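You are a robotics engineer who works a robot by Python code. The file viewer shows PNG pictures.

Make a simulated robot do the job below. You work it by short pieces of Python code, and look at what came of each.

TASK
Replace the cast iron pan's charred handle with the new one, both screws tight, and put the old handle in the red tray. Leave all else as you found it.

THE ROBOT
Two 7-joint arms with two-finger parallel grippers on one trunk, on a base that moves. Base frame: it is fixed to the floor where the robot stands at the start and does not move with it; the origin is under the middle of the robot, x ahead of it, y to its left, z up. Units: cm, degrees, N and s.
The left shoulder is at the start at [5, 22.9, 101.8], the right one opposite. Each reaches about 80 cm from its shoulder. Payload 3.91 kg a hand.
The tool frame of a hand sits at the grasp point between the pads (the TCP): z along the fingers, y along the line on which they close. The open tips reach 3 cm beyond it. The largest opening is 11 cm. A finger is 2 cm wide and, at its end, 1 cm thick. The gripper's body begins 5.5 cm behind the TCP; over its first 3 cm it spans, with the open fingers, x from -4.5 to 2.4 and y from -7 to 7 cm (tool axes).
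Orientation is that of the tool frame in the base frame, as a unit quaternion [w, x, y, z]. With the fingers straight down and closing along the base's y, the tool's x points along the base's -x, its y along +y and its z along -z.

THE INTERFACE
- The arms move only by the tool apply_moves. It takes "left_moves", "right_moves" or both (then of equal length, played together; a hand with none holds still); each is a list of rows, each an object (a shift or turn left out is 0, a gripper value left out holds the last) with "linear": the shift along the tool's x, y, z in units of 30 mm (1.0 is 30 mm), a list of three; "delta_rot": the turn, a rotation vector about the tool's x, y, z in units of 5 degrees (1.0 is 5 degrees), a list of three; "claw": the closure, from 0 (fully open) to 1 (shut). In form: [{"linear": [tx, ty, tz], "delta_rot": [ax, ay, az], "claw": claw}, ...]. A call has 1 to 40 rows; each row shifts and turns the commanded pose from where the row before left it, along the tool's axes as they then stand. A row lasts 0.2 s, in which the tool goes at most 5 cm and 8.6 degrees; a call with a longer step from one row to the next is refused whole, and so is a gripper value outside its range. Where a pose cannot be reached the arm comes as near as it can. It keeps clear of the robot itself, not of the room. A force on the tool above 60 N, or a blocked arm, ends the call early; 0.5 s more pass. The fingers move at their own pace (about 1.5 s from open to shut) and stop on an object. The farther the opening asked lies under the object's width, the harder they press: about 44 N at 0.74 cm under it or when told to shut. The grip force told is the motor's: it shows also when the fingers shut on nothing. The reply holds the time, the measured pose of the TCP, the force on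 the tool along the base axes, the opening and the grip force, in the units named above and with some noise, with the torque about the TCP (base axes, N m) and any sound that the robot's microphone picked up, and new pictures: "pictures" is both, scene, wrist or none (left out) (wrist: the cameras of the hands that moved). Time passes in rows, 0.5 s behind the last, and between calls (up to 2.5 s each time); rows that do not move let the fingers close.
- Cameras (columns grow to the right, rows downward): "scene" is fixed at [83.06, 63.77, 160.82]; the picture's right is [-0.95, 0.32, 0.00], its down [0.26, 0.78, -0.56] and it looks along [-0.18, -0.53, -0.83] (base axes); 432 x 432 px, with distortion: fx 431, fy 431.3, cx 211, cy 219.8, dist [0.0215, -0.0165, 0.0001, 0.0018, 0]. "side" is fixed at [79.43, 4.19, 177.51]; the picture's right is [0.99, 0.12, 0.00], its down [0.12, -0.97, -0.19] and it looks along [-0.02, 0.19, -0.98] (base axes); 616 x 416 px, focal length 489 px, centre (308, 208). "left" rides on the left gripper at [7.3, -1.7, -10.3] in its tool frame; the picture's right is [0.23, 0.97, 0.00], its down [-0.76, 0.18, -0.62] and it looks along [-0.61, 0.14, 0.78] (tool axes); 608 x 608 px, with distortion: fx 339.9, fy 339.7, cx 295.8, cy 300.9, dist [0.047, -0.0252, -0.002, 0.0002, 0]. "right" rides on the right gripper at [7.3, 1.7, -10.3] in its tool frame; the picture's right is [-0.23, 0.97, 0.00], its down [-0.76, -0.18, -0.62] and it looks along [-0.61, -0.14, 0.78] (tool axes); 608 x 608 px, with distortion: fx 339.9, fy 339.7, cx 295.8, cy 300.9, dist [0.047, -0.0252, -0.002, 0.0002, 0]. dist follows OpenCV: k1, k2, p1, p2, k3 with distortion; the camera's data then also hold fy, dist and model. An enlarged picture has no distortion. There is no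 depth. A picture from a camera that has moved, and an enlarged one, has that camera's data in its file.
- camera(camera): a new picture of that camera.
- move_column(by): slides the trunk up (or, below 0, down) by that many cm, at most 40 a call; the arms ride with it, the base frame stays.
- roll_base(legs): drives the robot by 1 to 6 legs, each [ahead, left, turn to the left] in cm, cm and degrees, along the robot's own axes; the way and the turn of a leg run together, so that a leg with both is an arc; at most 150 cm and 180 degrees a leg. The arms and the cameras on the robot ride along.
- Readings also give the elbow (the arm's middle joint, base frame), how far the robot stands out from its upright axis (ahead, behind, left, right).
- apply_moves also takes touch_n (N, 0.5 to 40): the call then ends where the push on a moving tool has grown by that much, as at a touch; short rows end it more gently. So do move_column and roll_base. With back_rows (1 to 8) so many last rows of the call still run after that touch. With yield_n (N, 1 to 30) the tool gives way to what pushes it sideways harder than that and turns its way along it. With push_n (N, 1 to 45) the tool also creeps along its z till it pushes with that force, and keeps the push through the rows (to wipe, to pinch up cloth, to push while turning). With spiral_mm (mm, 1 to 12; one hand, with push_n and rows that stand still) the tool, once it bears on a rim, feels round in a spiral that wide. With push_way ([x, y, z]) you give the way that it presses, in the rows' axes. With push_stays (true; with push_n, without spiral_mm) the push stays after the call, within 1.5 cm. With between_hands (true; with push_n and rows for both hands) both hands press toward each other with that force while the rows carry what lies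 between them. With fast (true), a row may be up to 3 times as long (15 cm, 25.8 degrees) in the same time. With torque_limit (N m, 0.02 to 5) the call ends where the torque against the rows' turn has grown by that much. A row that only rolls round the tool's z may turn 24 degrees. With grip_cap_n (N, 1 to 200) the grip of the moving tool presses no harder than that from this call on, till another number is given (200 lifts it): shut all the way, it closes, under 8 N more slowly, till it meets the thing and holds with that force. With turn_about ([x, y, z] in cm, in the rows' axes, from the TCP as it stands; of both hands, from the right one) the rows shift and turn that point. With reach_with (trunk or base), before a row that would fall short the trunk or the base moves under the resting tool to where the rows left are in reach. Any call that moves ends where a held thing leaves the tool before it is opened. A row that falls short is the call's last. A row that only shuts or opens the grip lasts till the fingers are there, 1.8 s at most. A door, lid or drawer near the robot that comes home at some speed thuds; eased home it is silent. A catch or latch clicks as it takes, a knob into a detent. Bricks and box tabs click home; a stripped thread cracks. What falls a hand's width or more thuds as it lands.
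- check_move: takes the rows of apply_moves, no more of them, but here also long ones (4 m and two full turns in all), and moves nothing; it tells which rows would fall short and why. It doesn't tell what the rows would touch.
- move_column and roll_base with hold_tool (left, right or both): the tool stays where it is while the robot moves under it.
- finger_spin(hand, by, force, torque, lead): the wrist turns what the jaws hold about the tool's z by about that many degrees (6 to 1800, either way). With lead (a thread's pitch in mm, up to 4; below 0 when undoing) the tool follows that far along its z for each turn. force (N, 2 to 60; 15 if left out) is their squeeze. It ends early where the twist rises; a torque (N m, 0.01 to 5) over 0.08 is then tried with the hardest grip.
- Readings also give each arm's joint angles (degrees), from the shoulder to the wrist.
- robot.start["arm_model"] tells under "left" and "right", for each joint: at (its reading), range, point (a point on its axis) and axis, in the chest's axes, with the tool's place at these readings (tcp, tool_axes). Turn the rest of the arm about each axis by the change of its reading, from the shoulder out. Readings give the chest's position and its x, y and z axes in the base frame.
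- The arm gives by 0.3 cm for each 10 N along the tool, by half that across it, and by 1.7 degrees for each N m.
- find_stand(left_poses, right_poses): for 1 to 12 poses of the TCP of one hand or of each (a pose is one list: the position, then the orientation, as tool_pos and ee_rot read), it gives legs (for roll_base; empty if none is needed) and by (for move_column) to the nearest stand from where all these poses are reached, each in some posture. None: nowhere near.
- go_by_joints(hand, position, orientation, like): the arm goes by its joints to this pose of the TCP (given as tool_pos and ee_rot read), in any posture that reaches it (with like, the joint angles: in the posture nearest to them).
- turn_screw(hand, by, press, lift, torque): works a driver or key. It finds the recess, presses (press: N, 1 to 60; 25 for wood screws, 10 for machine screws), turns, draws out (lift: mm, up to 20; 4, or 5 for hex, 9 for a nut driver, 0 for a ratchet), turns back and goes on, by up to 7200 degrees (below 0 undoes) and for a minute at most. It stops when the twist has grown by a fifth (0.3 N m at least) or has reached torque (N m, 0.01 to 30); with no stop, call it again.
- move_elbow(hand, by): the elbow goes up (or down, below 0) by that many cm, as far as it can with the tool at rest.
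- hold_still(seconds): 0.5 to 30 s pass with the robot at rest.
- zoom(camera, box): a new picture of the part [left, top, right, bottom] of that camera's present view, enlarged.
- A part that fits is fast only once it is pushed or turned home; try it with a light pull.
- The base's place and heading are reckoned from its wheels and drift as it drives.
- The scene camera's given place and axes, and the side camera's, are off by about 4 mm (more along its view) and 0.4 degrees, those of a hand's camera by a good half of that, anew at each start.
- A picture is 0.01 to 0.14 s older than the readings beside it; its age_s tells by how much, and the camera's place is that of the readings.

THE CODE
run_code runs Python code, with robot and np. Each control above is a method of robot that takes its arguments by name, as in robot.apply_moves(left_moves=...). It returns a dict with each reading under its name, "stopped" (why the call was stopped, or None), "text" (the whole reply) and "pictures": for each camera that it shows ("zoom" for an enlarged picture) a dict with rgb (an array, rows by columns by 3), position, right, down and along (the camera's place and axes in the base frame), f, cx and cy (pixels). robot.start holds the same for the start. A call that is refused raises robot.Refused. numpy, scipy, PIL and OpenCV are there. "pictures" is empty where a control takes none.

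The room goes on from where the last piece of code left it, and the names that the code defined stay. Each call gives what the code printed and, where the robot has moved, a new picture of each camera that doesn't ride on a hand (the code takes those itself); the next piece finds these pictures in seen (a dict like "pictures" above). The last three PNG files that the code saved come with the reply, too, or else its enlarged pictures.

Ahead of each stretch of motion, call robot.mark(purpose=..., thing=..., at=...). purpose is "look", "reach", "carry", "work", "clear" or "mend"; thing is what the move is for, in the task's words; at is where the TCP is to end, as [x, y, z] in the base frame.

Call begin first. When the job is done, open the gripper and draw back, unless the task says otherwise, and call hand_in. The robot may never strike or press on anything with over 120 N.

Request:
begin()

```text
The code runs in /workdir/runs/start0.
t: 0.0
left_tool_pos: [39.99, 30.22, 98.83]
left_ee_rot: [0.0, -0.001, 1.0, 0.0]
left_wrist_force: [-0.1, -0.4, 0.0]
left_moment: [0.02, 0.02, -0.02]
left_opening: 11.01
left_grip_force: 0.2
left_joint angles: [97.7, 62.1, -68.9, 107.8, -77.1, 115.2, -130.7]
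left_elbow: [21.02, 49.28, 104.68]
right_tool_pos: [40.48, -10.03, 102.55]
right_ee_rot: [0.0, 0.0, 1.0, 0.0]
right_wrist_force: [-0.6, 0.6, 0.0]
right_moment: [-0.03, 0.01, 0.03]
right_opening: 11.0
right_grip_force: 0.0
right_joint angles: [101.7, 27.9, -67.7, 99.3, -73.9, 115.2, -103.0]
right_elbow: [32.65, -35.72, 108.11]
trunk travel left (down, up): [-23.8, 26.5]
robot x, y, heading: [-0.03, 0.07, 0.1]
stands out: [44.9, 29.5, 56.3, 42.5]
chest position: [-0.03, -0.1, 101.72]
chest axes: [[1.0, 0.0, 0.0], [0.0, 1.0, 0.0], [0.0, 0.0, 1.0]]
at 0 s; pictures: scene, side
```

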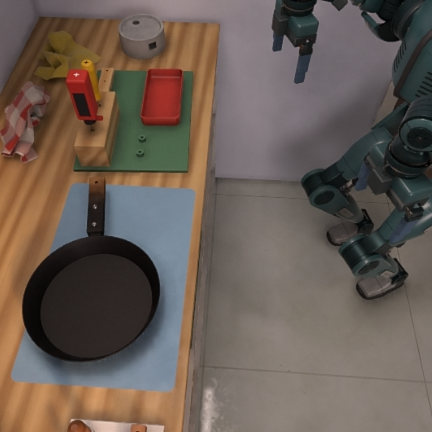

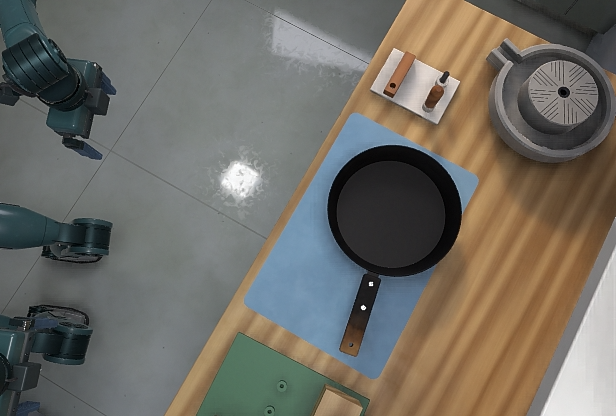

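```python
print(robot.start.keys())
for k,v in robot.start.items():
    if k!='pictures': print(k, v)
from PIL import Image
for k,p in robot.start['pictures'].items():
    print(k,{a:b for a,b in p.items() if a!='rgb'})
def z(cam,box,name):
    r=robot.zoom(camera=cam,box=box); p=r['pictures']['zoom']; Image.fromarray(p['rgb']).save(name+'.png'); print(name,p['rgb'].shape,{a:b for a,b in p.items() if a!='rgb'}); return p
z1=z('scene',[50,45,200,195],'z1')
z2=z('side',[310,260,420,370],'z2')
z3=z('side',[360,35,470,145],'z3')
```

```text
dict_keys(['stopped', 'text', 't', 'left_tool_pos', 'left_ee_rot', 'left_wrist_force', 'left_moment', 'left_opening', 'left_grip_force', 'left_joint angles', 'left_elbow', 'right_tool_pos', 'right_ee_rot', 'right_wrist_force', 'right_moment', 'right_opening', 'right_grip_force', 'right_joint angles', 'right_elbow', 'trunk travel left (down, up)', 'robot x, y, heading', 'stands out', 'chest position', 'chest axes', 'pictures', 'arm_model'])
stopped None
text t: 0.0
left_tool_pos: [39.99, 30.22, 98.83]
left_ee_rot: [0.0, -0.001, 1.0, 0.0]
left_wrist_force: [-0.1, -0.4, 0.0]
left_moment: [0.02, 0.02, -0.02]
left_opening: 11.01
left_grip_force: 0.2
left_joint angles: [97.7, 62.1, -68.9, 107.8, -77.1, 115.2, -130.7]
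left_elbow: [21.02, 49.28, 104.68]
right_tool_pos: [40.48, -10.03, 102.55]
right_ee_rot: [0.0, 0.0, 1.0, 0.0]
right_wrist_force: [-0.6, 0.6, 0.0]
right_moment: [-0.03, 0.01, 0.03]
right_opening: 11.0
right_grip_force: 0.0
right_joint angles: [101.7, 27.9, -67.7, 99.3, -73.9, 115.2, -103.0]
right_elbow: [32.65, -35.72, 108.11]
trunk travel left (down, up): [-23.8, 26.5]
robot x, y, heading: [-0.03, 0.07, 0.1]
stands out: [44.9, 29.5, 56.3, 42.5]
chest position: [-0.03, -0.1, 101.72]
chest axes: [[1.0, 0.0, 0.0], [0.0, 1.0, 0.0], [0.0, 0.0, 1.0]]
t 0.0
left_tool_pos [39.99, 30.22, 98.83]
left_ee_rot [0.0, -0.001, 1.0, 0.0]
left_wrist_force [-0.1, -0.4, 0.0]
left_moment [0.02, 0.02, -0.02]
left_opening 11.01
left_grip_force 0.2
left_joint angles [97.7, 62.1, -68.9, 107.8, -77.1, 115.2, -130.7]
left_elbow [21.02, 49.28, 104.68]
right_tool_pos [40.48, -10.03, 102.55]
right_ee_rot [0.0, 0.0, 1.0, 0.0]
right_wrist_force [-0.6, 0.6, 0.0]
right_moment [-0.03, 0.01, 0.03]
right_opening 11.0
right_grip_force 0.0
right_joint angles [101.7, 27.9, -67.7, 99.3, -73.9, 115.2, -103.0]
right_elbow [32.65, -35.72, 108.11]
trunk travel left (down, up) [-23.8, 26.5]
robot x, y, heading [-0.03, 0.07, 0.1]
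stands out [44.9, 29.5, 56.3, 42.5]
chest position [-0.03, -0.1, 101.72]
chest axes [[1.0, 0.0, 0.0], [0.0, 1.0, 0.0], [0.0, 0.0, 1.0]]
arm_model {'left': {'at': [97.67, 62.11, -68.92, 107.76, -77.11, 115.16, -130.74], 'range': [[-66.0, 170.0], [-23.0, 147.0], [-147.0, 147.0], [2.0, 144.0], [-164.0, 164.0], [-115.0, 115.0], [-172.0, 172.0]], 'point': [[5.0, 16.46, 0.0], [5.0, 22.9, 0.0], [9.31, 31.12, 0.58], [20.91, 49.43, 2.87], [27.94, 44.27, 7.36], [40.0, 30.29, 16.03], [40.0, 30.29, 10.53]], 'axis': [[0.0, -1.0, 0.0], [-0.1335, 0.0, 0.991], [-0.4635, -0.8839, -0.0624], [0.4396, -0.1682, -0.8823], [-0.5912, 0.6853, -0.4253], [0.7572, 0.6532, -0.0001], [0.0, 0.0002, 1.0]], 'slides': [False, False, False, False, False, False, False], 'tcp': [40.0, 30.28, -2.97], 'tool_axes': [[-1.0, -0.0007, 0.0], [-0.0007, 1.0, -0.0002], [0.0, -0.0002, -1.0]]}, 'right': {'at': [101.72, 27.94, -67.67, 99.26, -73.9, 115.16, -103.0], 'range': [[-66.0, 170.0], [-23.0, 147.0], [-147.0, 147.0], [2.0, 144.0], [-164.0, 164.0], [-115.0, 115.0], [-172.0, 172.0]], 'point': [[5.0, -16.46, 0.0], [5.0, -22.9, 0.0], [13.04, -27.26, 1.67], [32.51, -35.79, 6.49], [36.28, -27.99, 11.07], [40.43, -10.0, 19.74], [40.43, -10.0, 14.24]], 'axis': [[0.0, -1.0, 0.0], [0.2032, 0.0, -0.9791], [0.865, -0.4686, 0.1795], [-0.3623, -0.3356, 0.8696], [0.2035, 0.8819, 0.4252], [-0.9744, 0.2249, -0.0001], [0.0001, -0.0001, -1.0]], 'slides': [False, False, False, False, False, False, False], 'tcp': [40.44, -10.0, 0.74], 'tool_axes': [[-1.0, 0.0, -0.0001], [0.0, 1.0, -0.0001], [0.0001, -0.0001, -1.0]]}}
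scene {'position': array([ 83.06,  63.77, 160.82]), 'right': array([-0.9482,  0.3177,  0.    ]), 'down': array([ 0.2624,  0.783 , -0.5639]), 'along': array([-0.1792, -0.5347, -0.8258]), 'f': 431.0, 'cx': 211.0, 'cy': 219.8, 'fy': 431.3, 'dist': array([ 0.0215, -0.0165,  0.0001,  0.0018,  0.    ]), 'model': 'radial', 'age_s': 0.093}
right {'position': array([ 33.14,  -8.29, 112.91]), 'right': array([ 2.272e-01,  9.738e-01, -4.000e-04]), 'down': array([ 0.7611, -0.1773,  0.6239]), 'along': array([ 0.6076, -0.1421, -0.7815]), 'f': 339.9, 'cx': 295.8, 'cy': 300.9, 'fy': 339.7, 'dist': array([ 0.047 , -0.0252, -0.002 ,  0.0002,  0.    ]), 'model': 'radial', 'age_s': 0.105}
left {'position': array([ 32.61,  28.57, 109.15]), 'right': array([-2.282e-01,  9.736e-01, -6.000e-04]), 'down': array([0.7613, 0.1788, 0.6234]), 'along': array([ 0.607 ,  0.1418, -0.782 ]), 'f': 339.9, 'cx': 295.8, 'cy': 300.9, 'fy': 339.7, 'dist': array([ 0.047 , -0.0252, -0.002 ,  0.0002,  0.    ]), 'model': 'radial', 'age_s': 0.105}
side {'position': array([ 79.43,   4.19, 177.51]), 'right': array([0.9923, 0.1242, 0.    ]), 'down': array([ 0.1218, -0.9734, -0.194 ]), 'along': array([-0.0241,  0.1925, -0.981 ]), 'f': 489.0, 'cx': 308.0, 'cy': 208.0, 'age_s': 0.098}
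z1 (432, 432, 3) {'position': array([ 83.06,  63.77, 160.82]), 'right': array([-0.9482,  0.3177,  0.    ]), 'down': array([ 0.2624,  0.783 , -0.5639]), 'along': array([-0.1792, -0.5347, -0.8258]), 'f': 1242.4, 'cx': 463.7, 'cy': 502.7, 'age_s': 0.093}
z2 (416, 616, 3) {'position': array([ 79.43,   4.19, 177.51]), 'right': array([0.9923, 0.1242, 0.    ]), 'down': array([ 0.1218, -0.9734, -0.194 ]), 'along': array([-0.0241,  0.1925, -0.981 ]), 'f': 1849.4, 'cx': 92.4, 'cy': -196.7, 'age_s': 0.098}
z3 (416, 616, 3) {'position': array([ 79.43,   4.19, 177.51]), 'right': array([0.9923, 0.1242, 0.    ]), 'down': array([ 0.1218, -0.9734, -0.194 ]), 'along': array([-0.0241,  0.1925, -0.981 ]), 'f': 1849.4, 'cx': -96.7, 'cy': 654.3, 'age_s': 0.098}
at 0 s; pictures: z1.png, z2.png, z3.png
```

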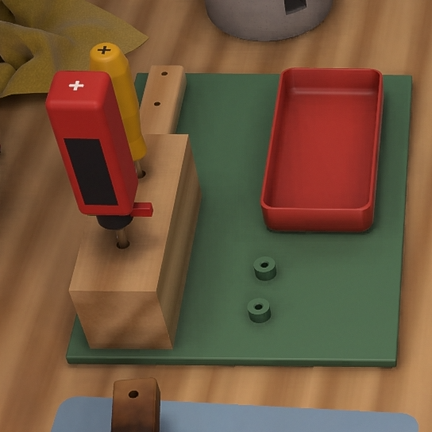

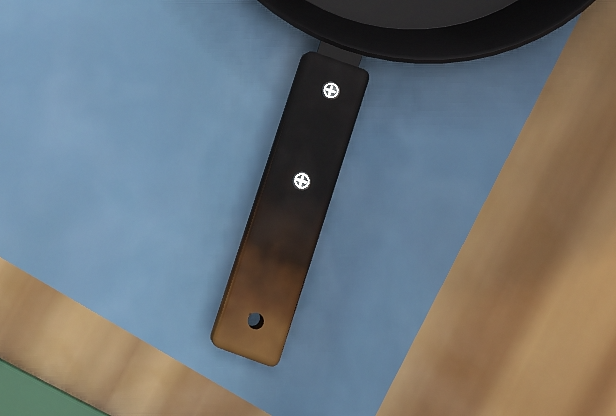

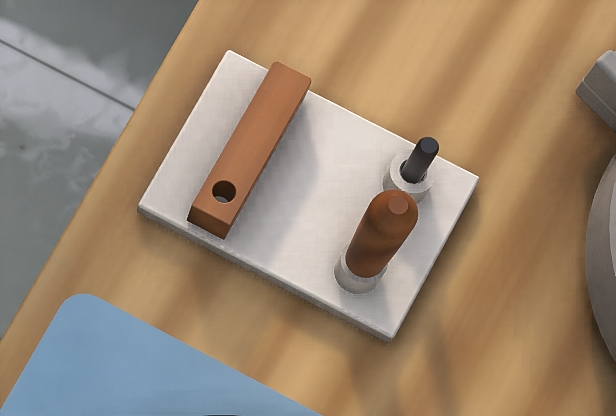

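```python
z4=z('scene',[55,55,127,127],'z1')
z5=z('scene',[60,170,132,242],'z2')
z6=z('side',[190,300,380,416],'z3')
```

```text
z1 (432, 432, 3) {'position': array([ 83.06,  63.77, 160.82]), 'right': array([-0.9482,  0.3177,  0.    ]), 'down': array([ 0.2624,  0.783 , -0.5639]), 'along': array([-0.1792, -0.5347, -0.8258]), 'f': 2587.1, 'cx': 935.5, 'cy': 986.9, 'age_s': 0.093}
z2 (432, 432, 3) {'position': array([ 83.06,  63.77, 160.82]), 'right': array([-0.9482,  0.3177,  0.    ]), 'down': array([ 0.2624,  0.783 , -0.5639]), 'along': array([-0.1792, -0.5347, -0.8258]), 'f': 2589.9, 'cx': 906.8, 'cy': 298.8, 'age_s': 0.093}
z3 (416, 616, 3) {'position': array([ 79.43,   4.19, 177.51]), 'right': array([0.9923, 0.1242, 0.    ]), 'down': array([ 0.1218, -0.9734, -0.194 ]), 'along': array([-0.0241,  0.1925, -0.981 ]), 'f': 1585.5, 'cx': 382.6, 'cy': -258.4, 'age_s': 0.098}
at 0 s; pictures: z1.png, z2.png, z3.png
```

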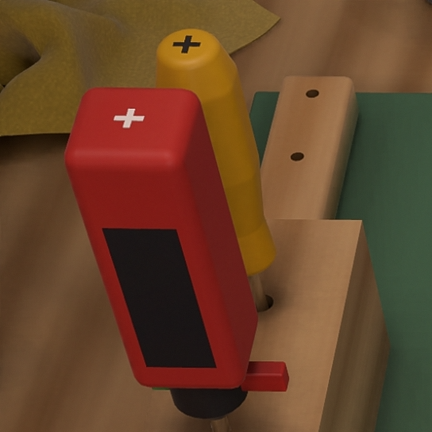

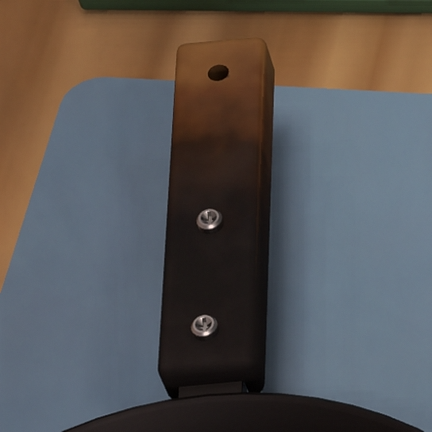

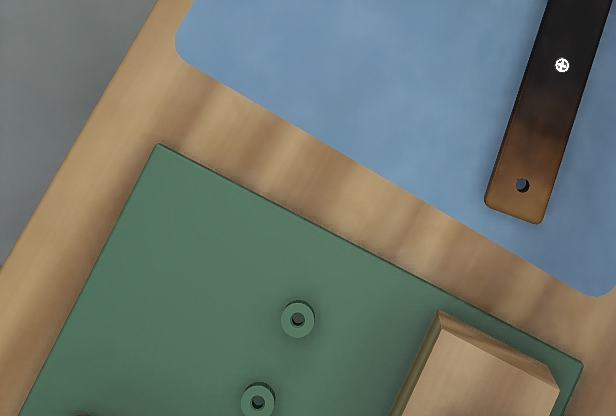

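```python
for c in ['left','right']:
    p=robot.camera(camera=c)['pictures'][c]; Image.fromarray(p['rgb']).save(c+'.png')
z7=z('scene',[0,160,210,400],'z3')
```

```text
z3 (432, 432, 3) {'position': array([ 83.06,  63.77, 160.82]), 'right': array([-0.9482,  0.3177,  0.    ]), 'down': array([ 0.2624,  0.783 , -0.5639]), 'along': array([-0.1792, -0.5347, -0.8258]), 'f': 778.4, 'cx': 398.5, 'cy': 107.7, 'age_s': 0.093}
at 0 s; pictures: left.png, right.png, z3.png
```

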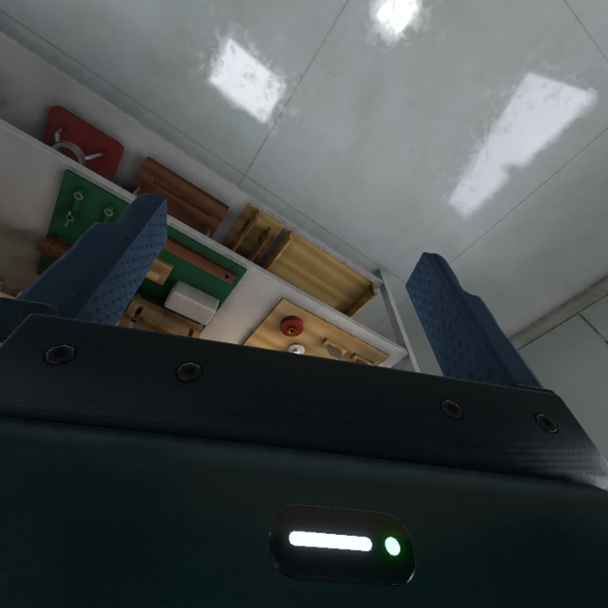

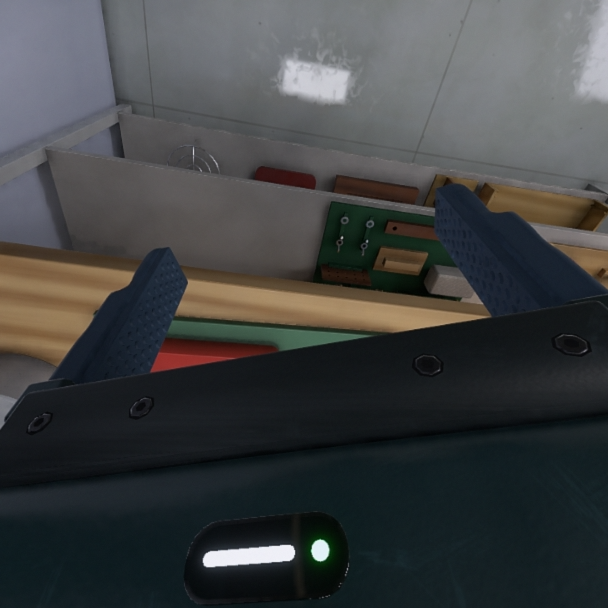

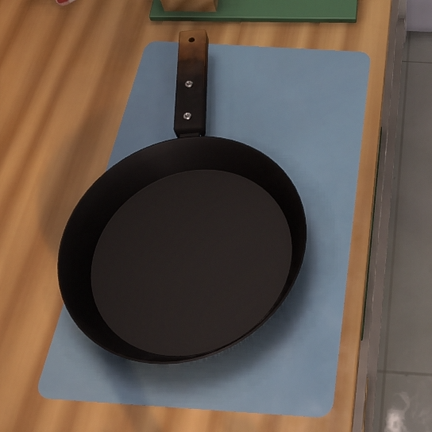

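```python
import cv2
from scipy.spatial.transform import Rotation as Rot
np.set_printoptions(precision=3,suppress=True)
def ray(p,u,v):
    fx=p['f']; fy=p.get('fy',fx)
    if 'dist' in p and p['dist'] is not None:
        K=np.array([[fx,0,p['cx']],[0,fy,p['cy']],[0,0,1.]])
        x,y=cv2.undistortPoints(np.array([[[u,v]]],float),K,np.array(p['dist'],float))[0,0]
    else: x,y=(u-p['cx'])/fx,(v-p['cy'])/fy
    d=np.array(p['right'])*x+np.array(p['down'])*y+np.array(p['along'])
    return np.array(p['position'],float),d/np.linalg.norm(d)
def tri(*obs):
    A=np.zeros((3,3));b=np.zeros(3);rs=[]
    for p,u,v in obs:
        o,d=ray(p,u,v);M=np.eye(3)-np.outer(d,d);A+=M;b+=M@o;rs.append((o,M))
    X=np.linalg.solve(A,b)
    return X,[round(float(np.linalg.norm(M@(X-o))),3) for o,M in rs]
def onz(p,u,v,z):
    o,d=ray(p,u,v);return o+d*(z-o[2])/d[2]
def proj(p,X):
    d=np.array(X,float)-p['position'];x,y,w=d@p['right'],d@p['down'],d@p['along']
    x/=w;y/=w
    if 'dist' in p:
        k1,k2,p1,p2,k3=p['dist'];r2=x*x+y*y;s=1+k1*r2+k2*r2*r2+k3*r2**3
        x,y=x*s+2*p1*x*y+p2*(r2+2*x*x),y*s+p1*(r2+2*y*y)+2*p2*x*y
    return np.array([p['f']*x+p['cx'],p.get('fy',p['f'])*y+p['cy']])
S0=robot.start['pictures']['scene'];D0=robot.start['pictures']['side']
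pts={'sA':((z2,331,90),(z5,204,325)),'sB':((z2,302,181),(z5,208.5,218)),'hang':((z2,256,321),(z5,218,72)),
'cup1':((z6,297,319),(z1,258.5,307)),'cup2':((z6,258,402),(z1,264.5,265)),
'mat1':((z6,158,144),(z1,396,359)),'mat2':((z6,583,363),(z1,67,357)),
'blk1':((z6,441,329),(z1,172,291)),'blk2':((z6,559,391),(z1,70,291)),
'blue1':((D0,243,301),(S0,196,189)),'blue2':((D0,354,111),(S0,175,391)),'blue3':((D0,480,177),(S0,11,380)),'blue4':((D0,376,380),(S0,72,184))}
P={}
for k,o in pts.items():
    P[k],e=tri(*o);print(k,P[k],e)
```

```text
sA [90.325  9.35  87.016] [0.096, 0.096]
sB [89.382  4.883 87.021] [0.087, 0.087]
hang [87.916 -1.855 86.747] [0.086, 0.086]
cup1 [ 76.394 -10.909  83.362] [0.053, 0.053]
cup2 [ 74.798 -15.543  83.4  ] [0.081, 0.081]
mat1 [66.938 -2.454 82.434] [0.148, 0.148]
mat2 [ 92.741 -11.4    82.393] [0.101, 0.101]
blk1 [83.603 -9.525 88.894] [0.673, 0.673]
blk2 [ 90.689 -11.85   89.059] [0.1, 0.1]
blue1 [66.731  3.356 81.947] [0.228, 0.228]
blue2 [83.691 44.718 81.406] [0.336, 0.336]
blue3 [110.641  33.687  81.507] [0.215, 0.215]
blue4 [93.789 -7.981 81.207] [0.026, 0.026]
at 0 s; pictures: none, as the robot has not moved
```

```python
e1=onz(D0,165,416,81.4);e2=onz(D0,408,0,81.4);print(e1,e2,np.degrees(np.arctan2(*(e2-e1)[[1,0]])))
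e3=onz(S0,220,24,81.4);e4=onz(S0,183,430,81.4);print(e3,e4,np.degrees(np.arctan2(*(e4-e3)[[1,0]])))
print('back corner',onz(S0,40,17,81.4))
hE=onz(z1,122.5,244,89.0);hY=onz(z4,261,302,89.0);print('holes',hE,hY)
def above(p,u,v,xy):
    o,d=ray(p,u,v);t=((np.array(xy[:2])-o[:2])@d[:2])/(d[:2]@d[:2]);return o+t*d
print('Etop',above(z4,128.5,118,hE),'Ytop',above(z4,186,44,hY))
print('E chuck bottom',above(z1,119,220,hE))
for n,(u,v) in dict(a=(282,68),b=(383,69),c=(375,210),d=(262,208)).items(): print('tray',n,onz(z1,u,v,85))
print('tray bottom',onz(z1,266,231,82.4),onz(z1,372,232,82.4))
for zz in (84.2,84.6):
  print('new handle holes',onz(z4,312.5,93.5,zz),onz(z4,297,156.5,zz))
print('mat far',onz(z1,412,75,82.4),onz(z4,253,92,82.4))
print('block',[onz(z1,u,v,89.0) for u,v in [(70,291),(168,291),(189,135)]],[onz(z1,u,v,82.4) for u,v in [(89,347),(172,348)]])
z8=z('scene',[70,95,130,155],'z1')
z9=z('scene',[120,120,168,168],'z2')
z10=z('side',[345,270,395,320],'z3')
```

```text
[ 55.71  -19.113  81.4  ] [93.017 71.789 81.4  ] 67.68651793415637
[ 38.911 -59.016  81.4  ] [83.776 51.104 81.4  ] 67.83285487554319
back corner [ 93.406 -81.439  81.4  ]
holes [ 85.753 -15.817  89.   ] [ 82.905 -23.794  89.   ]
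Etop [ 85.585 -15.822 104.336] Ytop [ 83.047 -23.794 101.272]
E chuck bottom [ 85.462 -15.826  91.511]
tray a [ 67.095 -39.389  85.   ]
tray b [ 57.84  -36.126  85.   ]
tray c [ 64.096 -17.401  85.   ]
tray d [ 73.473 -20.811  85.   ]
tray bottom [ 73.493 -20.679  82.4  ] [ 64.498 -17.53   82.4  ]
new handle holes [ 78.024 -43.267  84.2  ] [ 79.566 -38.948  84.2  ]
new handle holes [ 78.05  -42.709  84.6  ] [ 79.584 -38.412  84.6  ]
mat far [ 54.497 -37.716  82.4  ] [ 80.595 -46.804  82.4  ]
block [array([ 90.595, -11.896,  89.   ]), array([83.234, -9.43 , 89.   ]), array([ 77.914, -27.427,  89.   ])] [array([ 90.733, -11.899,  82.4  ]), array([84.176, -9.586, 82.4  ])]
z1 (432, 432, 3) {'position': array([ 83.06,  63.77, 160.82]), 'right': array([-0.948,  0.318,  0.   ]), 'down': array([ 0.262,  0.783, -0.564]), 'along': array([-0.179, -0.535, -0.826]), 'f': 3105.2, 'cx': 1015.3, 'cy': 897.5, 'age_s': 0.093}
z2 (432, 432, 3) {'position': array([ 83.06,  63.77, 160.82]), 'right': array([-0.948,  0.318,  0.   ]), 'down': array([ 0.262,  0.783, -0.564]), 'along': array([-0.179, -0.535, -0.826]), 'f': 3876.2, 'cx': 818.6, 'cy': 896.8, 'age_s': 0.093}
z3 (416, 616, 3) {'position': array([ 79.43,   4.19, 177.51]), 'right': array([0.992, 0.124, 0.   ]), 'down': array([ 0.122, -0.973, -0.194]), 'along': array([-0.024,  0.193, -0.981]), 'f': 4068.7, 'cx': -207.8, 'cy': -515.8, 'age_s': 0.098}
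at 0 s; pictures: z1.png, z2.png, z3.png
```

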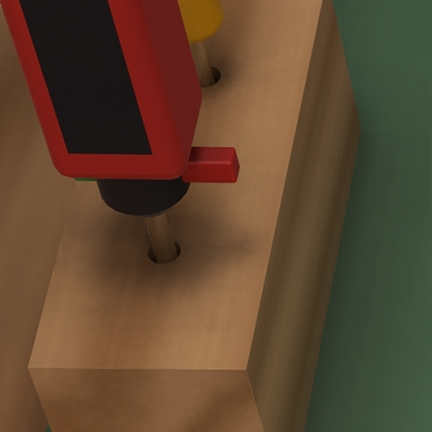

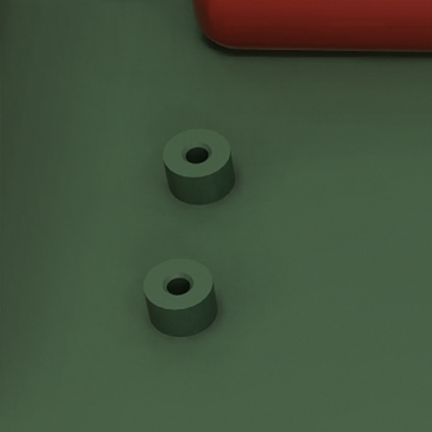

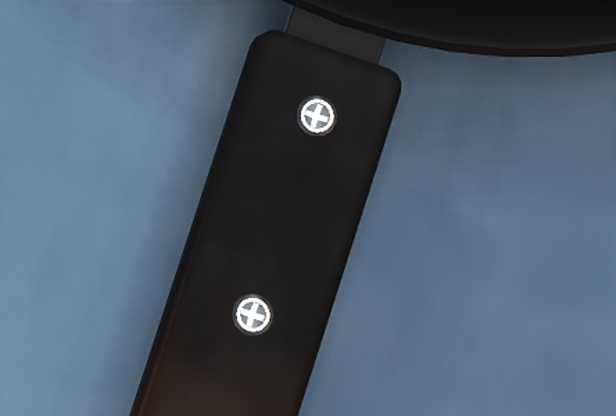

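```python
def zavg(cam,box,name,n=6,gamma=1.0,scale=2):
    ims=[]
    for i in range(n):
        p=robot.zoom(camera=cam,box=box)['pictures']['zoom'];ims.append(p['rgb'].astype(float))
    im=np.mean(ims,0);p=dict(p);p['rgb']=im
    out=(255*(im/255)**gamma).clip(0,255).astype(np.uint8)
    if scale!=1: out=cv2.resize(out,None,fx=scale,fy=scale,interpolation=cv2.INTER_CUBIC)
    Image.fromarray(out).save(name+'.png');return p
a=zavg('scene',[76,210,116,250],'z1',gamma=0.45)
b=zavg('scene',[70,100,110,140],'z2',gamma=0.7)
c=zavg('scene',[88,60,128,100],'z3',gamma=0.8)
print(robot.camera(camera='side')['text'])
```

```text
taken
at 0 s; pictures: z1.png, z2.png, z3.png
```

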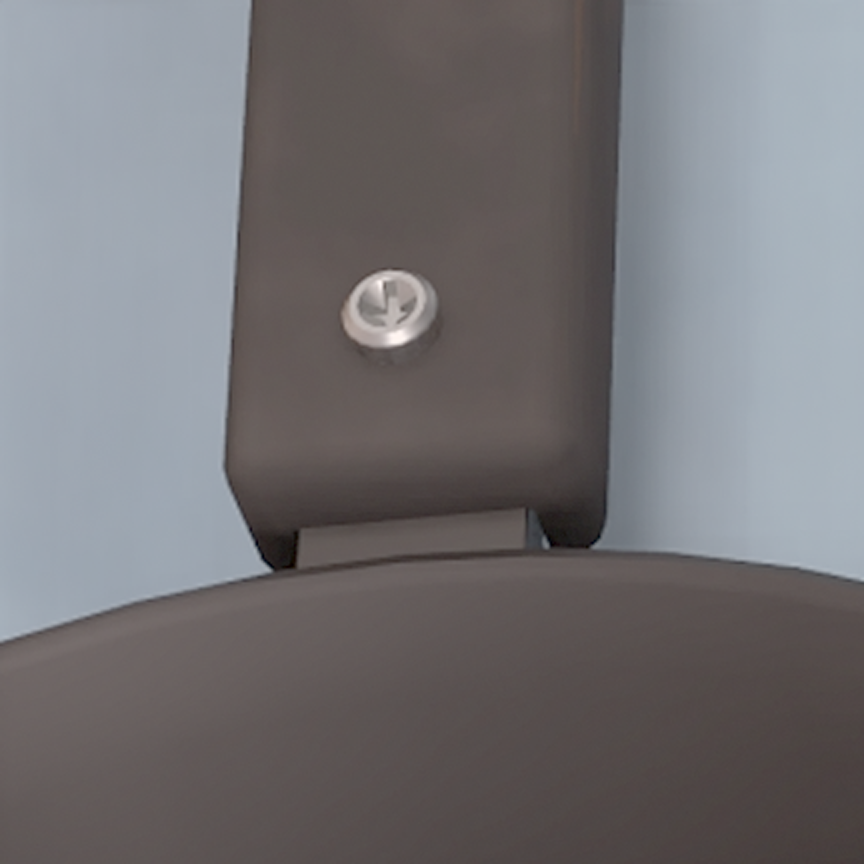

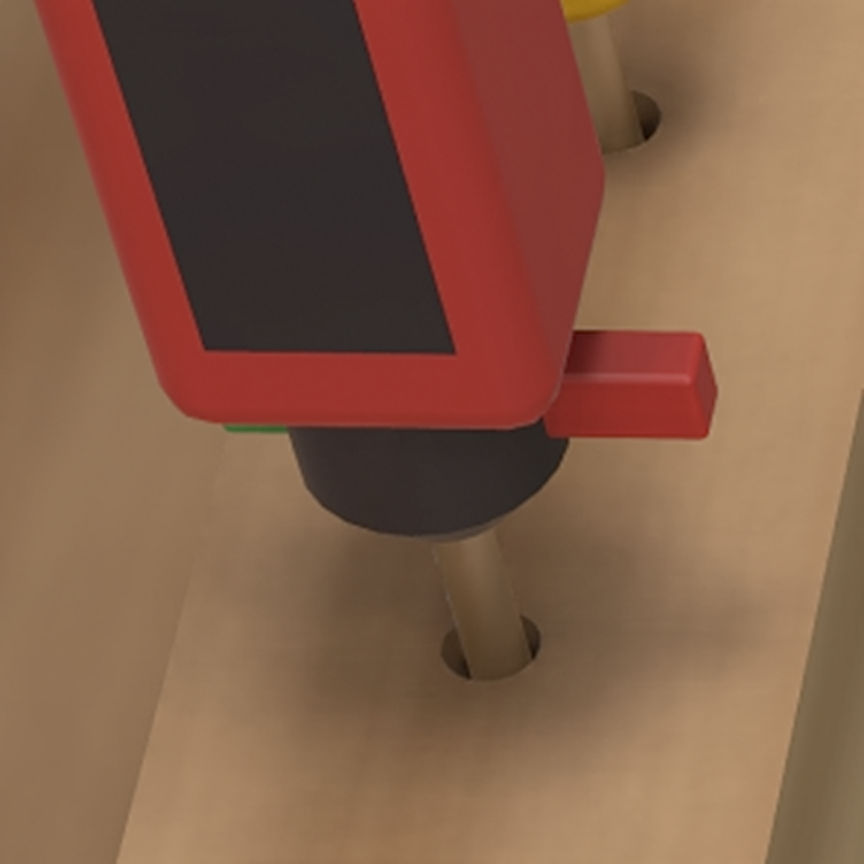

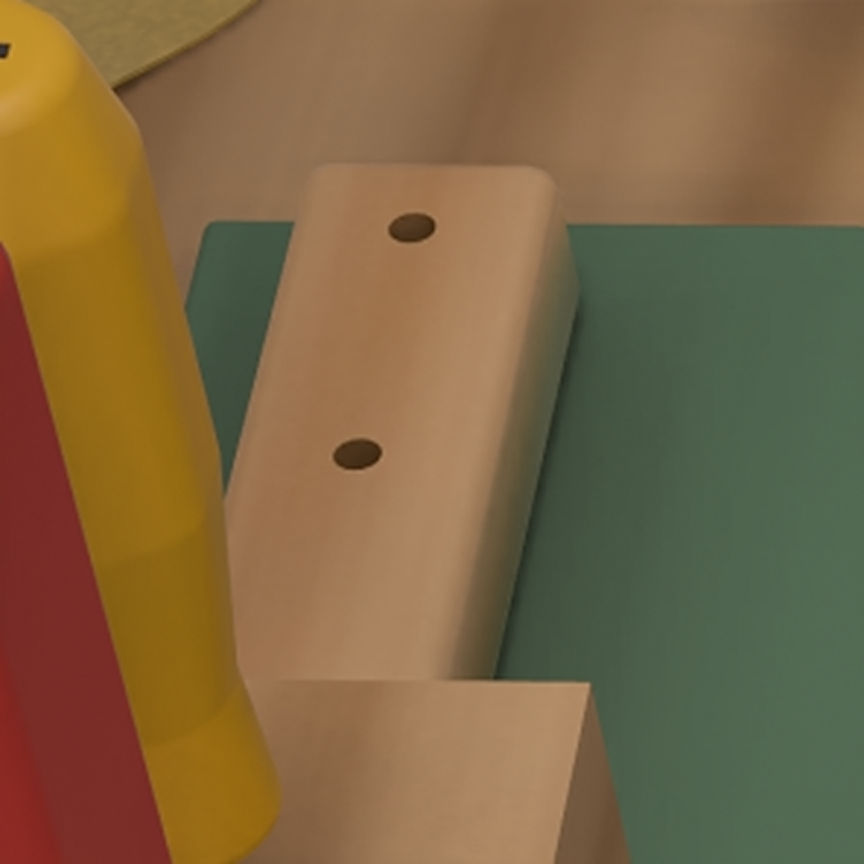

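```python
from scipy.optimize import least_squares
AM=robot.start['arm_model']
def fk(h,q):
    m=AM[h];R=np.eye(3);t=np.zeros(3);el=None;pts=[]
    for i in range(7):
        a=np.array(m['axis'][i]);a=a/np.linalg.norm(a);p=np.array(m['point'][i])
        pts.append(R@p+t)
        Ri=Rot.from_rotvec(a*np.radians(q[i]-m['at'][i])).as_matrix()
        t=R@(p-Ri@p)+t;R=R@Ri
    return R@np.array(m['tcp'])+t,R@np.array(m['tool_axes']).T,pts
def Rdown(yaw):
    return Rot.from_euler('z',yaw,degrees=True).as_matrix()@np.diag([-1.,1,-1])
def ik(h,p,R,q0):
    rg=np.array(AM[h]['range']);q0=np.clip(q0,rg[:,0]+.5,rg[:,1]-.5)
    def f(q):
        x,Rq,_=fk(h,q)
        return np.r_[x-p,np.degrees(Rot.from_matrix(Rq@R.T).as_rotvec())*0.5,(q-q0)*0.002]
    s=least_squares(f,q0,bounds=(rg[:,0],rg[:,1]))
    return s.x,np.linalg.norm(s.fun[:6])
th=np.radians(-22.25);nv=np.array([np.cos(th),np.sin(th),0]);tv=np.array([-np.sin(th),np.cos(th),0])
LP=[([85.7,-15.8,101],-18.5),([85.7,-15.8,110],-18.5),([90.3,9.35,104],-18.5),([90.3,9.35,109],-18.5),([76.4,-10.9,101],-18.5),([74.8,-15.5,101],-18.5)]
RP=[([88.6,1.3,87.5],78),([88.6,1.3,87.5],-102),([65.6,-28.4,86],71.5),([65.6,-28.4,86],-108.5),([80.6,-35.6,85.8],71.5),([80.6,-35.6,85.8],-108.5)]
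def test(n0,t0,hd,zc,verbose=True):
    B=nv*n0+tv*t0+np.array([0,0,zc]);Rb=Rot.from_euler('z',hd,degrees=True).as_matrix()
    print('stand',B,hd)
    for h,L in(('left',LP),('right',RP)):
        for p,y in L:
            q,e=ik(h,Rb.T@(np.array(p)-B),Rb.T@Rdown(y),np.array(AM[h]['at']))
            print(' ',h,p,y,q.round(0),round(e,2),(Rb@fk(h,q)[2][3]+B).round(0))
test(35,21,-22,118)
print('knees',tri((D0,108,238),(S0,345,252)),tri((D0,87,345),(S0,305,182)))
def pose(p,y):
    q=Rot.from_matrix(Rdown(y)).as_quat();return list(map(float,p))+[float(q[3]),*map(float,q[:3])]
print(robot.find_stand(left_poses=[pose(*a) for a in LP],right_poses=[pose(*a) for a in RP])['text'])
```

```text
stand [ 40.346   6.184 118.   ] -22
  left [85.7, -15.8, 101] -18.5 [  88.    4.  -83.   70.  -94.   96. -111.] 0.0 [ 82.  14. 117.]
  left [85.7, -15.8, 110] -18.5 [  97.    2.  -79.   65.  -88.  103. -112.] 0.0 [ 82.  13. 122.]
  left [90.3, 9.35, 104] -18.5 [  87.   49.  -77.  105.  -89.  101. -121.] 0.0 [ 82.  38. 117.]
  left [90.3, 9.35, 109] -18.5 [  92.   47.  -74.  102.  -85.  106. -120.] 0.0 [ 82.  37. 119.]
  left [76.4, -10.9, 101] -18.5 [ 86.  12. -82.  98. -93.  98. -91.] 0.0 [ 84.  18. 116.]
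  left [74.8, -15.5, 101] -18.5 [ 87.   3. -83.  89. -94.  97. -90.] 0.0 [ 82.  13. 116.]
  right [88.6, 1.3, 87.5] 78 [ 101.  -14. -126.   84.  -90.   51. -172.] 9.95 [ 67. -20. 122.]
  right [88.6, 1.3, 87.5] -102 [  75.  -14.  -90.   53. -104.   84.  -32.] 0.0 [ 66. -19. 110.]
  right [65.6, -28.4, 86] 71.5 [ 110.   35. -147.  128. -115.   48. -172.] 5.72 [ 53. -42. 125.]
  right [65.6, -28.4, 86] -108.5 [  61.   58.  -83.  120. -112.   83.  -31.] 0.0 [ 42. -46. 109.]
  right [80.6, -35.6, 85.8] 71.5 [ 107.   28. -147.  105. -117.   39. -172.] 12.75 [ 57. -40. 124.]
  right [80.6, -35.6, 85.8] -108.5 [  70.   39.  -82.   79. -104.   82.  -54.] 0.0 [ 52. -43. 110.]
knees (array([24.474, 14.854, 48.533]), [0.072, 0.072]) (array([ 24.989, -12.595,  49.757]), [0.32, 0.32])
legs: None
by: None
at 0 s; pictures: scene, side
```

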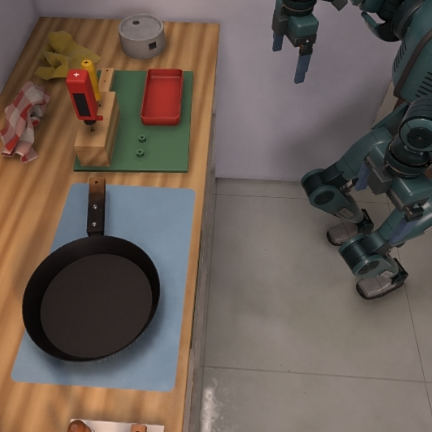

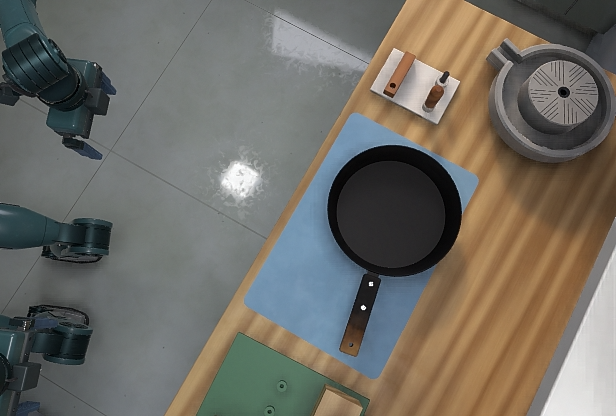

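```python
robot.mark(purpose='reach',thing='electric screwdriver',at=[85.7,-15.8,100.5])
r=robot.move_column(by=18)
print(r['text'])
k1=z('side',[0,190,240,400],'z1')
k2=z('scene',[280,140,432,310],'z2')
p=robot.camera(camera='right')['pictures']['right'];Image.fromarray(p['rgb']).save('right.png');R1=p
```

```text
t: 2.7
left_tool_pos: [40.01, 30.21, 116.71]
left_ee_rot: [0.0, -0.001, 1.0, 0.0]
left_wrist_force: [0.8, 0.6, 0.0]
left_moment: [0.02, 0.01, -0.01]
left_opening: 11.01
left_grip_force: 0.1
left_joint angles: [97.4, 62.1, -68.7, 107.8, -77.3, 115.1, -130.8]
left_elbow: [20.84, 49.21, 122.62]
right_tool_pos: [40.49, -9.97, 120.53]
right_ee_rot: [0.0, 0.0, 1.0, 0.0]
right_wrist_force: [-0.1, 0.5, 0.1]
right_moment: [0.03, 0.0, 0.0]
right_opening: 11.0
right_grip_force: 0.1
right_joint angles: [101.6, 28.0, -67.7, 99.4, -74.0, 115.1, -103.0]
right_elbow: [32.39, -35.7, 126.29]
trunk travel left (down, up): [-41.8, 8.5]
robot x, y, heading: [-0.03, 0.07, 0.1]
stands out: [45.0, 29.5, 56.3, 42.6]
chest position: [0.01, 0.11, 119.83]
chest axes: [[1.0, 0.0, -0.0001], [0.0, 1.0, 0.0], [0.0001, 0.0, 1.0]]
z1 (416, 616, 3) {'position': array([ 79.43,   4.19, 177.51]), 'right': array([0.992, 0.124, 0.   ]), 'down': array([ 0.122, -0.973, -0.194]), 'along': array([-0.024,  0.193, -0.981]), 'f': 968.7, 'cx': 610.1, 'cy': 35.7, 'age_s': 0.105}
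z2 (432, 432, 3) {'position': array([ 83.06,  63.77, 160.82]), 'right': array([-0.948,  0.318,  0.   ]), 'down': array([ 0.262,  0.783, -0.564]), 'along': array([-0.179, -0.535, -0.826]), 'f': 1097.9, 'cx': -130.3, 'cy': 202.6, 'age_s': 0.1}
at 3 s; pictures: scene, side, z1.png, z2.png, right.png
```

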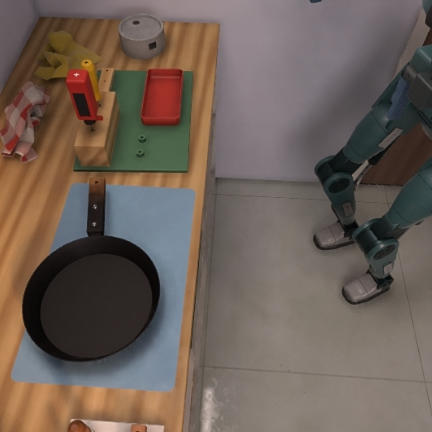

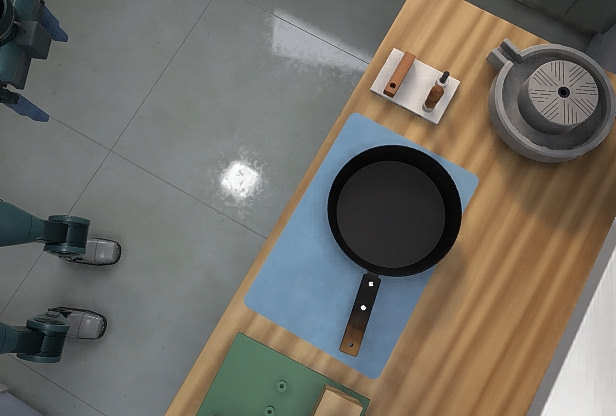

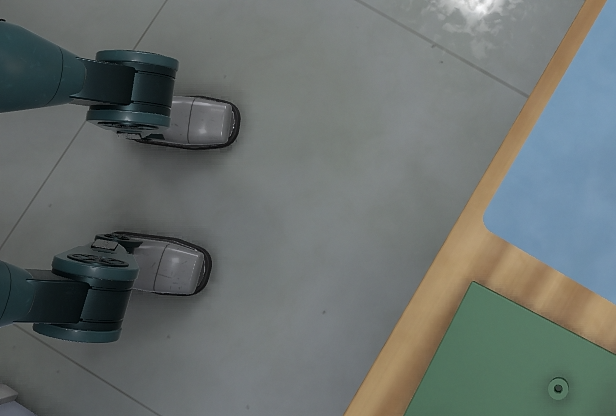

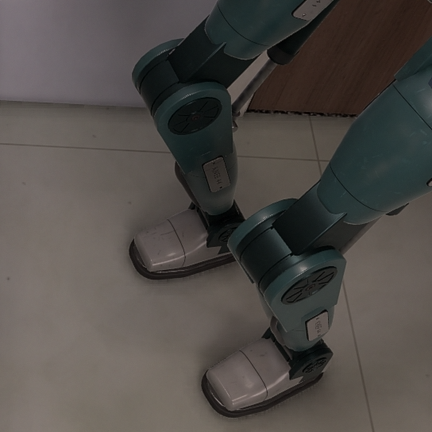

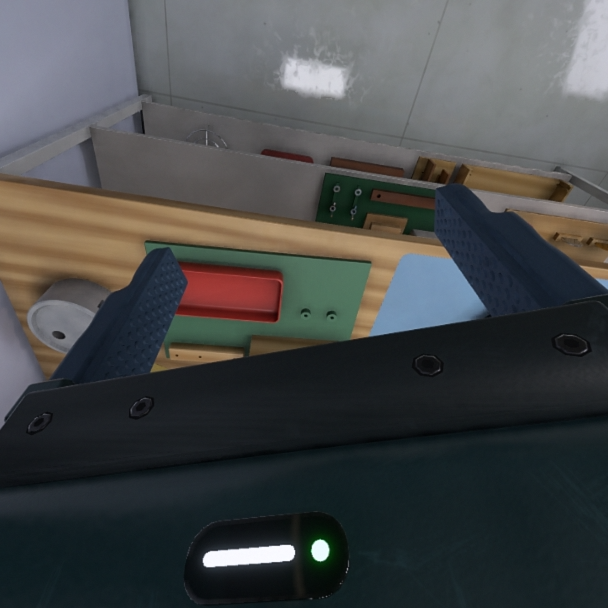

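```python
print('knee L',tri((k1,176,88),(k2,238,245)),'knee R',tri((k1,130,300),(k2,140,85)))
for zz in (50,55,60): print(onz(k1,178,70,zz),onz(k1,137,265,zz))
R0=robot.start['pictures']['right']
for a,b in (((48,149),(92,127)),((120,113),(143,103))):
    X,e=tri((R0,*a),(R1,*b));print('shelf corner',X,X@nv,e)
_ik=ik
def test(n0,t0,hd,zc):
    B=nv*n0+tv*t0+np.array([0,0,zc]);Rb=Rot.from_euler('z',hd,degrees=True).as_matrix()
    print('stand',B,hd)
    for h,L in(('left',LP),('right',RP)):
        for p,y in L:
            q0=np.array(AM[h]['at']);
            if y>0:q0[6]=120
            q,e=ik(h,Rb.T@(np.array(p)-B),Rb.T@Rdown(y),q0)
            print(' ',h,p,y,q.round(0),round(e,2),(Rb@fk(h,q)[2][3]+B).round(0))
test(33,22,-20,119.8)
zz=z('right',[130,230,380,400],'z1')
```

```text
knee L (array([22.757, 14.525, 55.919]), [0.009, 0.009]) knee R (array([ 21.437, -11.935,  53.566]), [0.122, 0.122])
[19.744 17.437 50.   ] [19.843 -8.049 50.   ]
[22.084 16.918 55.   ] [22.179 -7.569 55.   ]
[24.424 16.398 60.   ] [24.516 -7.089 60.   ]
shelf corner [ 40.592 -58.723  42.989] 59.8045493007698 [0.086, 0.086]
shelf corner [ 41.226 -61.829   1.944] 61.5676161316194 [0.098, 0.098]
stand [ 38.873   7.866 119.8  ] -20
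  left [85.7, -15.8, 101] -18.5 [  87.   -4.  -84.   58.  -96.   93. -118.] 0.0 [ 79.  13. 118.]
  left [85.7, -15.8, 110] -18.5 [  96.   -5.  -81.   54.  -90.  101. -119.] 0.0 [ 78.  13. 123.]
  left [90.3, 9.35, 104] -18.5 [  86.   42.  -78.   98.  -92.   99. -123.] 0.0 [ 81.  38. 118.]
  left [90.3, 9.35, 109] -18.5 [  91.   41.  -76.   96.  -88.  104. -123.] 0.0 [ 81.  37. 121.]
  left [76.4, -10.9, 101] -18.5 [ 84.   7. -83.  90. -96.  96. -96.] 0.0 [ 81.  19. 117.]
  left [74.8, -15.5, 101] -18.5 [ 85.  -2. -84.  81. -96.  95. -96.] 0.0 [ 79.  14. 117.]
  right [88.6, 1.3, 87.5] 78 [  74.  -12.  -92.   50. -103.   81.  145.] 0.0 [ 66. -17. 112.]
  right [88.6, 1.3, 87.5] -102 [  73.  -12.  -90.   50. -105.   82.  -35.] 0.0 [ 66. -17. 111.]
  right [65.6, -28.4, 86] 71.5 [  64.   60.  -88.  116. -111.   77.  147.] 0.0 [ 42. -45. 112.]
  right [65.6, -28.4, 86] -108.5 [  60.   60.  -84.  116. -112.   79.  -34.] 0.0 [ 41. -45. 111.]
  right [80.6, -35.6, 85.8] 71.5 [  70.   40.  -85.   73. -102.   78.  122.] 0.0 [ 52. -41. 112.]
  right [80.6, -35.6, 85.8] -108.5 [  69.   40.  -83.   73. -104.   79.  -58.] 0.0 [ 52. -41. 111.]
z1 (608, 608, 3) {'position': array([ 33.09,  -8.35, 130.9 ]), 'right': array([ 0.229,  0.973, -0.001]), 'down': array([ 0.761, -0.178,  0.624]), 'along': array([ 0.607, -0.144, -0.781]), 'f': 832.7, 'cx': 402.3, 'cy': 269.3, 'age_s': 0.112}
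at 3 s; pictures: z1.png
```

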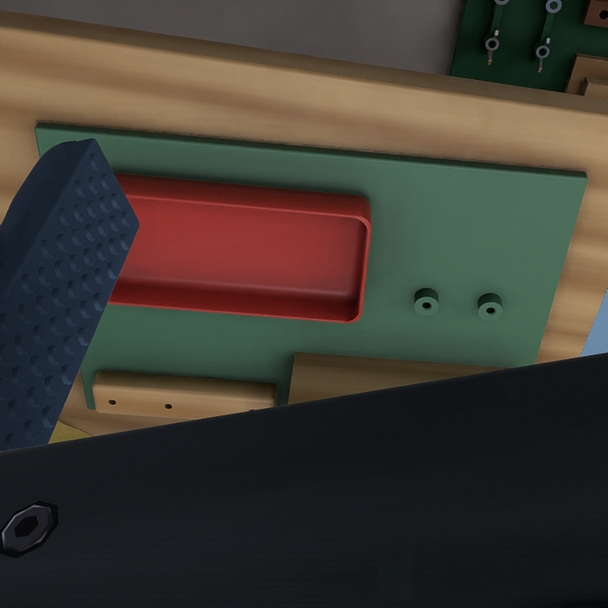

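```python
B=nv*33+tv*22;d=B[:2]-np.array([-0.03,0.07]);T=np.radians(-21.1)
M=np.array([[np.sin(T),-(1-np.cos(T))],[1-np.cos(T),np.sin(T)]])/T
al=np.linalg.solve(M,d);print(al)
robot.mark(purpose='reach',thing='electric screwdriver',at=[85.7,-15.8,100.5])
r=robot.roll_base(legs=[[float(al[0]),float(al[1]),-21.1]])
print(r['text'])
def cam(c,name=None):
    p=robot.camera(camera=c)['pictures'][c];Image.fromarray(p['rgb']).save((name or c)+'.png');return p
L2=cam('left');R2=cam('right')
```

```text
[37.027 14.871]
t: 9.6
left_tool_pos: [83.09, 22.48, 116.86]
left_ee_rot: [0.0, 0.17, 0.985, -0.001]
left_wrist_force: [1.0, 0.1, 0.1]
left_moment: [0.0, 0.01, 0.02]
left_opening: 11.01
left_grip_force: 0.1
left_joint angles: [97.4, 62.1, -68.7, 107.8, -77.2, 115.2, -130.7]
left_elbow: [71.26, 47.39, 122.77]
right_tool_pos: [69.94, -15.46, 120.52]
right_ee_rot: [0.0, 0.171, 0.985, -0.001]
right_wrist_force: [0.9, -0.9, 0.1]
right_moment: [-0.02, 0.01, 0.0]
right_opening: 11.0
right_grip_force: 0.0
right_joint angles: [101.7, 28.0, -67.7, 99.3, -73.9, 115.1, -103.0]
right_elbow: [53.74, -37.13, 126.15]
trunk travel left (down, up): [-41.8, 8.5]
robot x, y, heading: [35.31, 7.38, -19.7]
stands out: [44.9, 29.5, 56.3, 42.5]
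chest position: [35.15, 7.5, 119.85]
chest axes: [[0.9416, -0.3367, 0.0], [0.3367, 0.9416, 0.0], [0.0, 0.0, 1.0]]
stops so far: 1
stopped in leg 1: the robot was blocked (the scanner: something stands in the base's way); the commanded pose is now the measured one
at 10 s; pictures: scene, side, left.png, right.png
```

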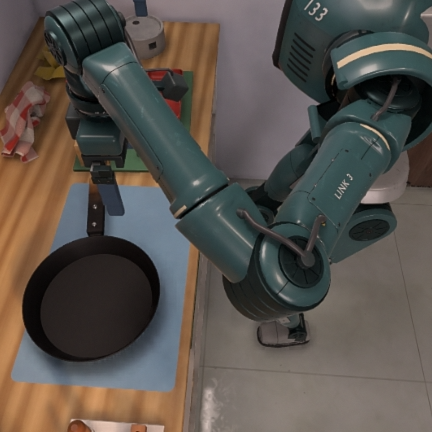

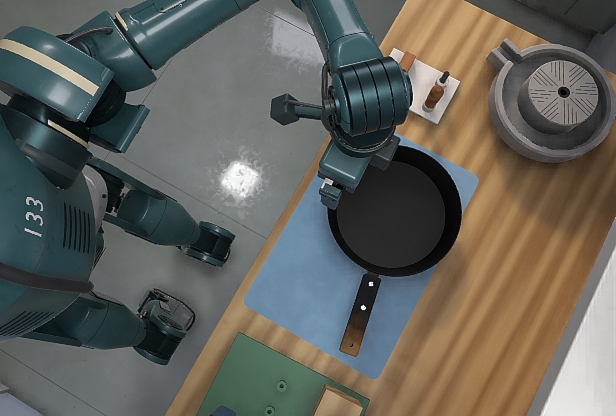

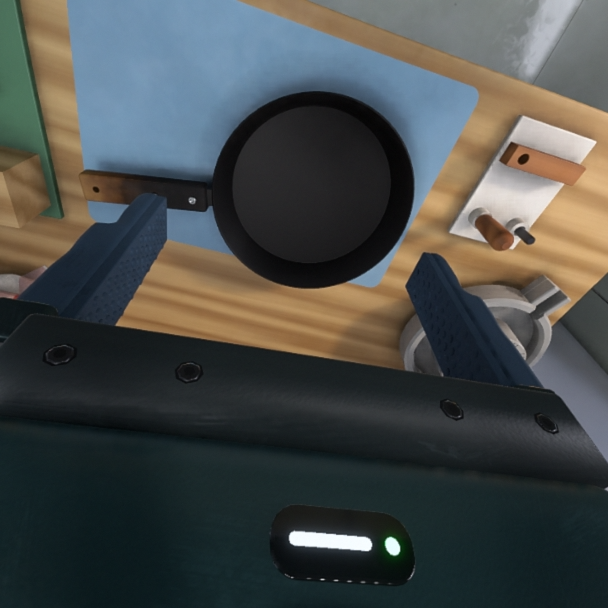

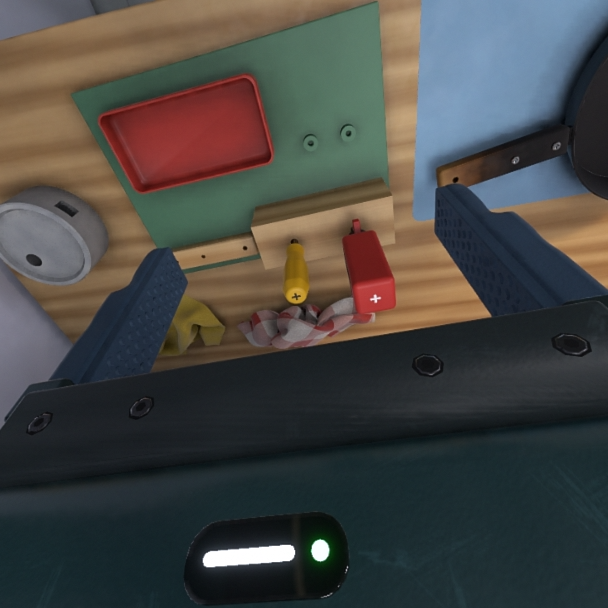

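```python
Ra=z('right',[270,110,410,250],'z1')
Rb=z('right',[430,100,580,250],'z2')
La=z('left',[70,120,220,270],'z3')
last=r
def test2(LP,RP,dz=0,st=None):
    st=st or last
    B=np.array(st['chest position'])+[0,0,dz];Rb_=np.array(st['chest axes']).T
    for h,L in(('left',LP),('right',RP)):
        for p,y in L:
            q0=np.array(st[h+'_joint angles'],float)
            if np.isscalar(y):
                if y>0:q0[6]=120
                R=Rdown(y)
            else: R=y;y='R'
            q,e=ik(h,Rb_.T@(np.array(p)-B),Rb_.T@R,q0)
            print(' ',h,np.round(p,1),y,q.round(0),round(e,2),(Rb_@fk(h,q)[2][3]+B).round(0))
test2(LP,RP)
```

```text
z1 (608, 608, 3) {'position': array([ 63.64, -11.43, 130.95]), 'right': array([0.542, 0.84 , 0.   ]), 'down': array([ 0.657, -0.424,  0.624]), 'along': array([ 0.524, -0.338, -0.782]), 'f': 1485.1, 'cx': 112.4, 'cy': 825.2, 'age_s': 0.095}
z2 (608, 608, 3) {'position': array([ 63.64, -11.43, 130.95]), 'right': array([0.542, 0.84 , 0.   ]), 'down': array([ 0.657, -0.424,  0.624]), 'along': array([ 0.524, -0.338, -0.782]), 'f': 1401.9, 'cx': -541.4, 'cy': 811.8, 'age_s': 0.095}
z3 (608, 608, 3) {'position': array([ 75.49,  23.49, 127.07]), 'right': array([0.113, 0.994, 0.001]), 'down': array([ 0.777, -0.089,  0.624]), 'along': array([ 0.62 , -0.07 , -0.782]), 'f': 1395.7, 'cx': 913.6, 'cy': 731.6, 'age_s': 0.095}
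  left [ 85.7 -15.8 101. ] -18.5 [  88.   -6.  -85.   47.  -95.   93. -126.] 0.0 [ 75.  12. 119.]
  left [ 85.7 -15.8 110. ] -18.5 [  97.   -8.  -82.   42.  -91.  100. -128.] 0.0 [ 74.  11. 124.]
  left [ 90.3   9.4 104. ] -18.5 [  86.   40.  -79.   89.  -93.   99. -130.] 0.0 [ 77.  36. 119.]
  left [ 90.3   9.4 109. ] -18.5 [  91.   39.  -77.   87.  -90.  104. -131.] 0.0 [ 78.  36. 121.]
  left [ 76.4 -10.9 101. ] -18.5 [  85.    8.  -83.   84.  -96.   96. -103.] 0.0 [ 77.  19. 117.]
  left [ 74.8 -15.5 101. ] -18.5 [  86.   -1.  -84.   75.  -96.   95. -103.] 0.0 [ 76.  14. 118.]
  right [88.6  1.3 87.5] 78 [  74.  -23.  -91.   25. -101.   79.  132.] 0.06 [ 62. -12. 112.]
  right [88.6  1.3 87.5] -102 [  74.  -23.  -90.   25. -102.   79.  -48.] 0.06 [ 62. -12. 112.]
  right [ 65.6 -28.4  86. ] 71.5 [  65.   54.  -87.  109. -110.   79.  145.] 0.0 [ 41. -44. 112.]
  right [ 65.6 -28.4  86. ] -108.5 [  61.   54.  -82.  109. -111.   81.  -36.] 0.0 [ 41. -44. 111.]
  right [ 80.6 -35.6  85.8] 71.5 [  72.   33.  -86.   61. -101.   78.  118.] 0.0 [ 51. -39. 112.]
  right [ 80.6 -35.6  85.8] -108.5 [  71.   33.  -84.   61. -102.   79.  -62.] 0.0 [ 51. -39. 111.]
at 10 s; pictures: z1.png, z2.png, z3.png
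```

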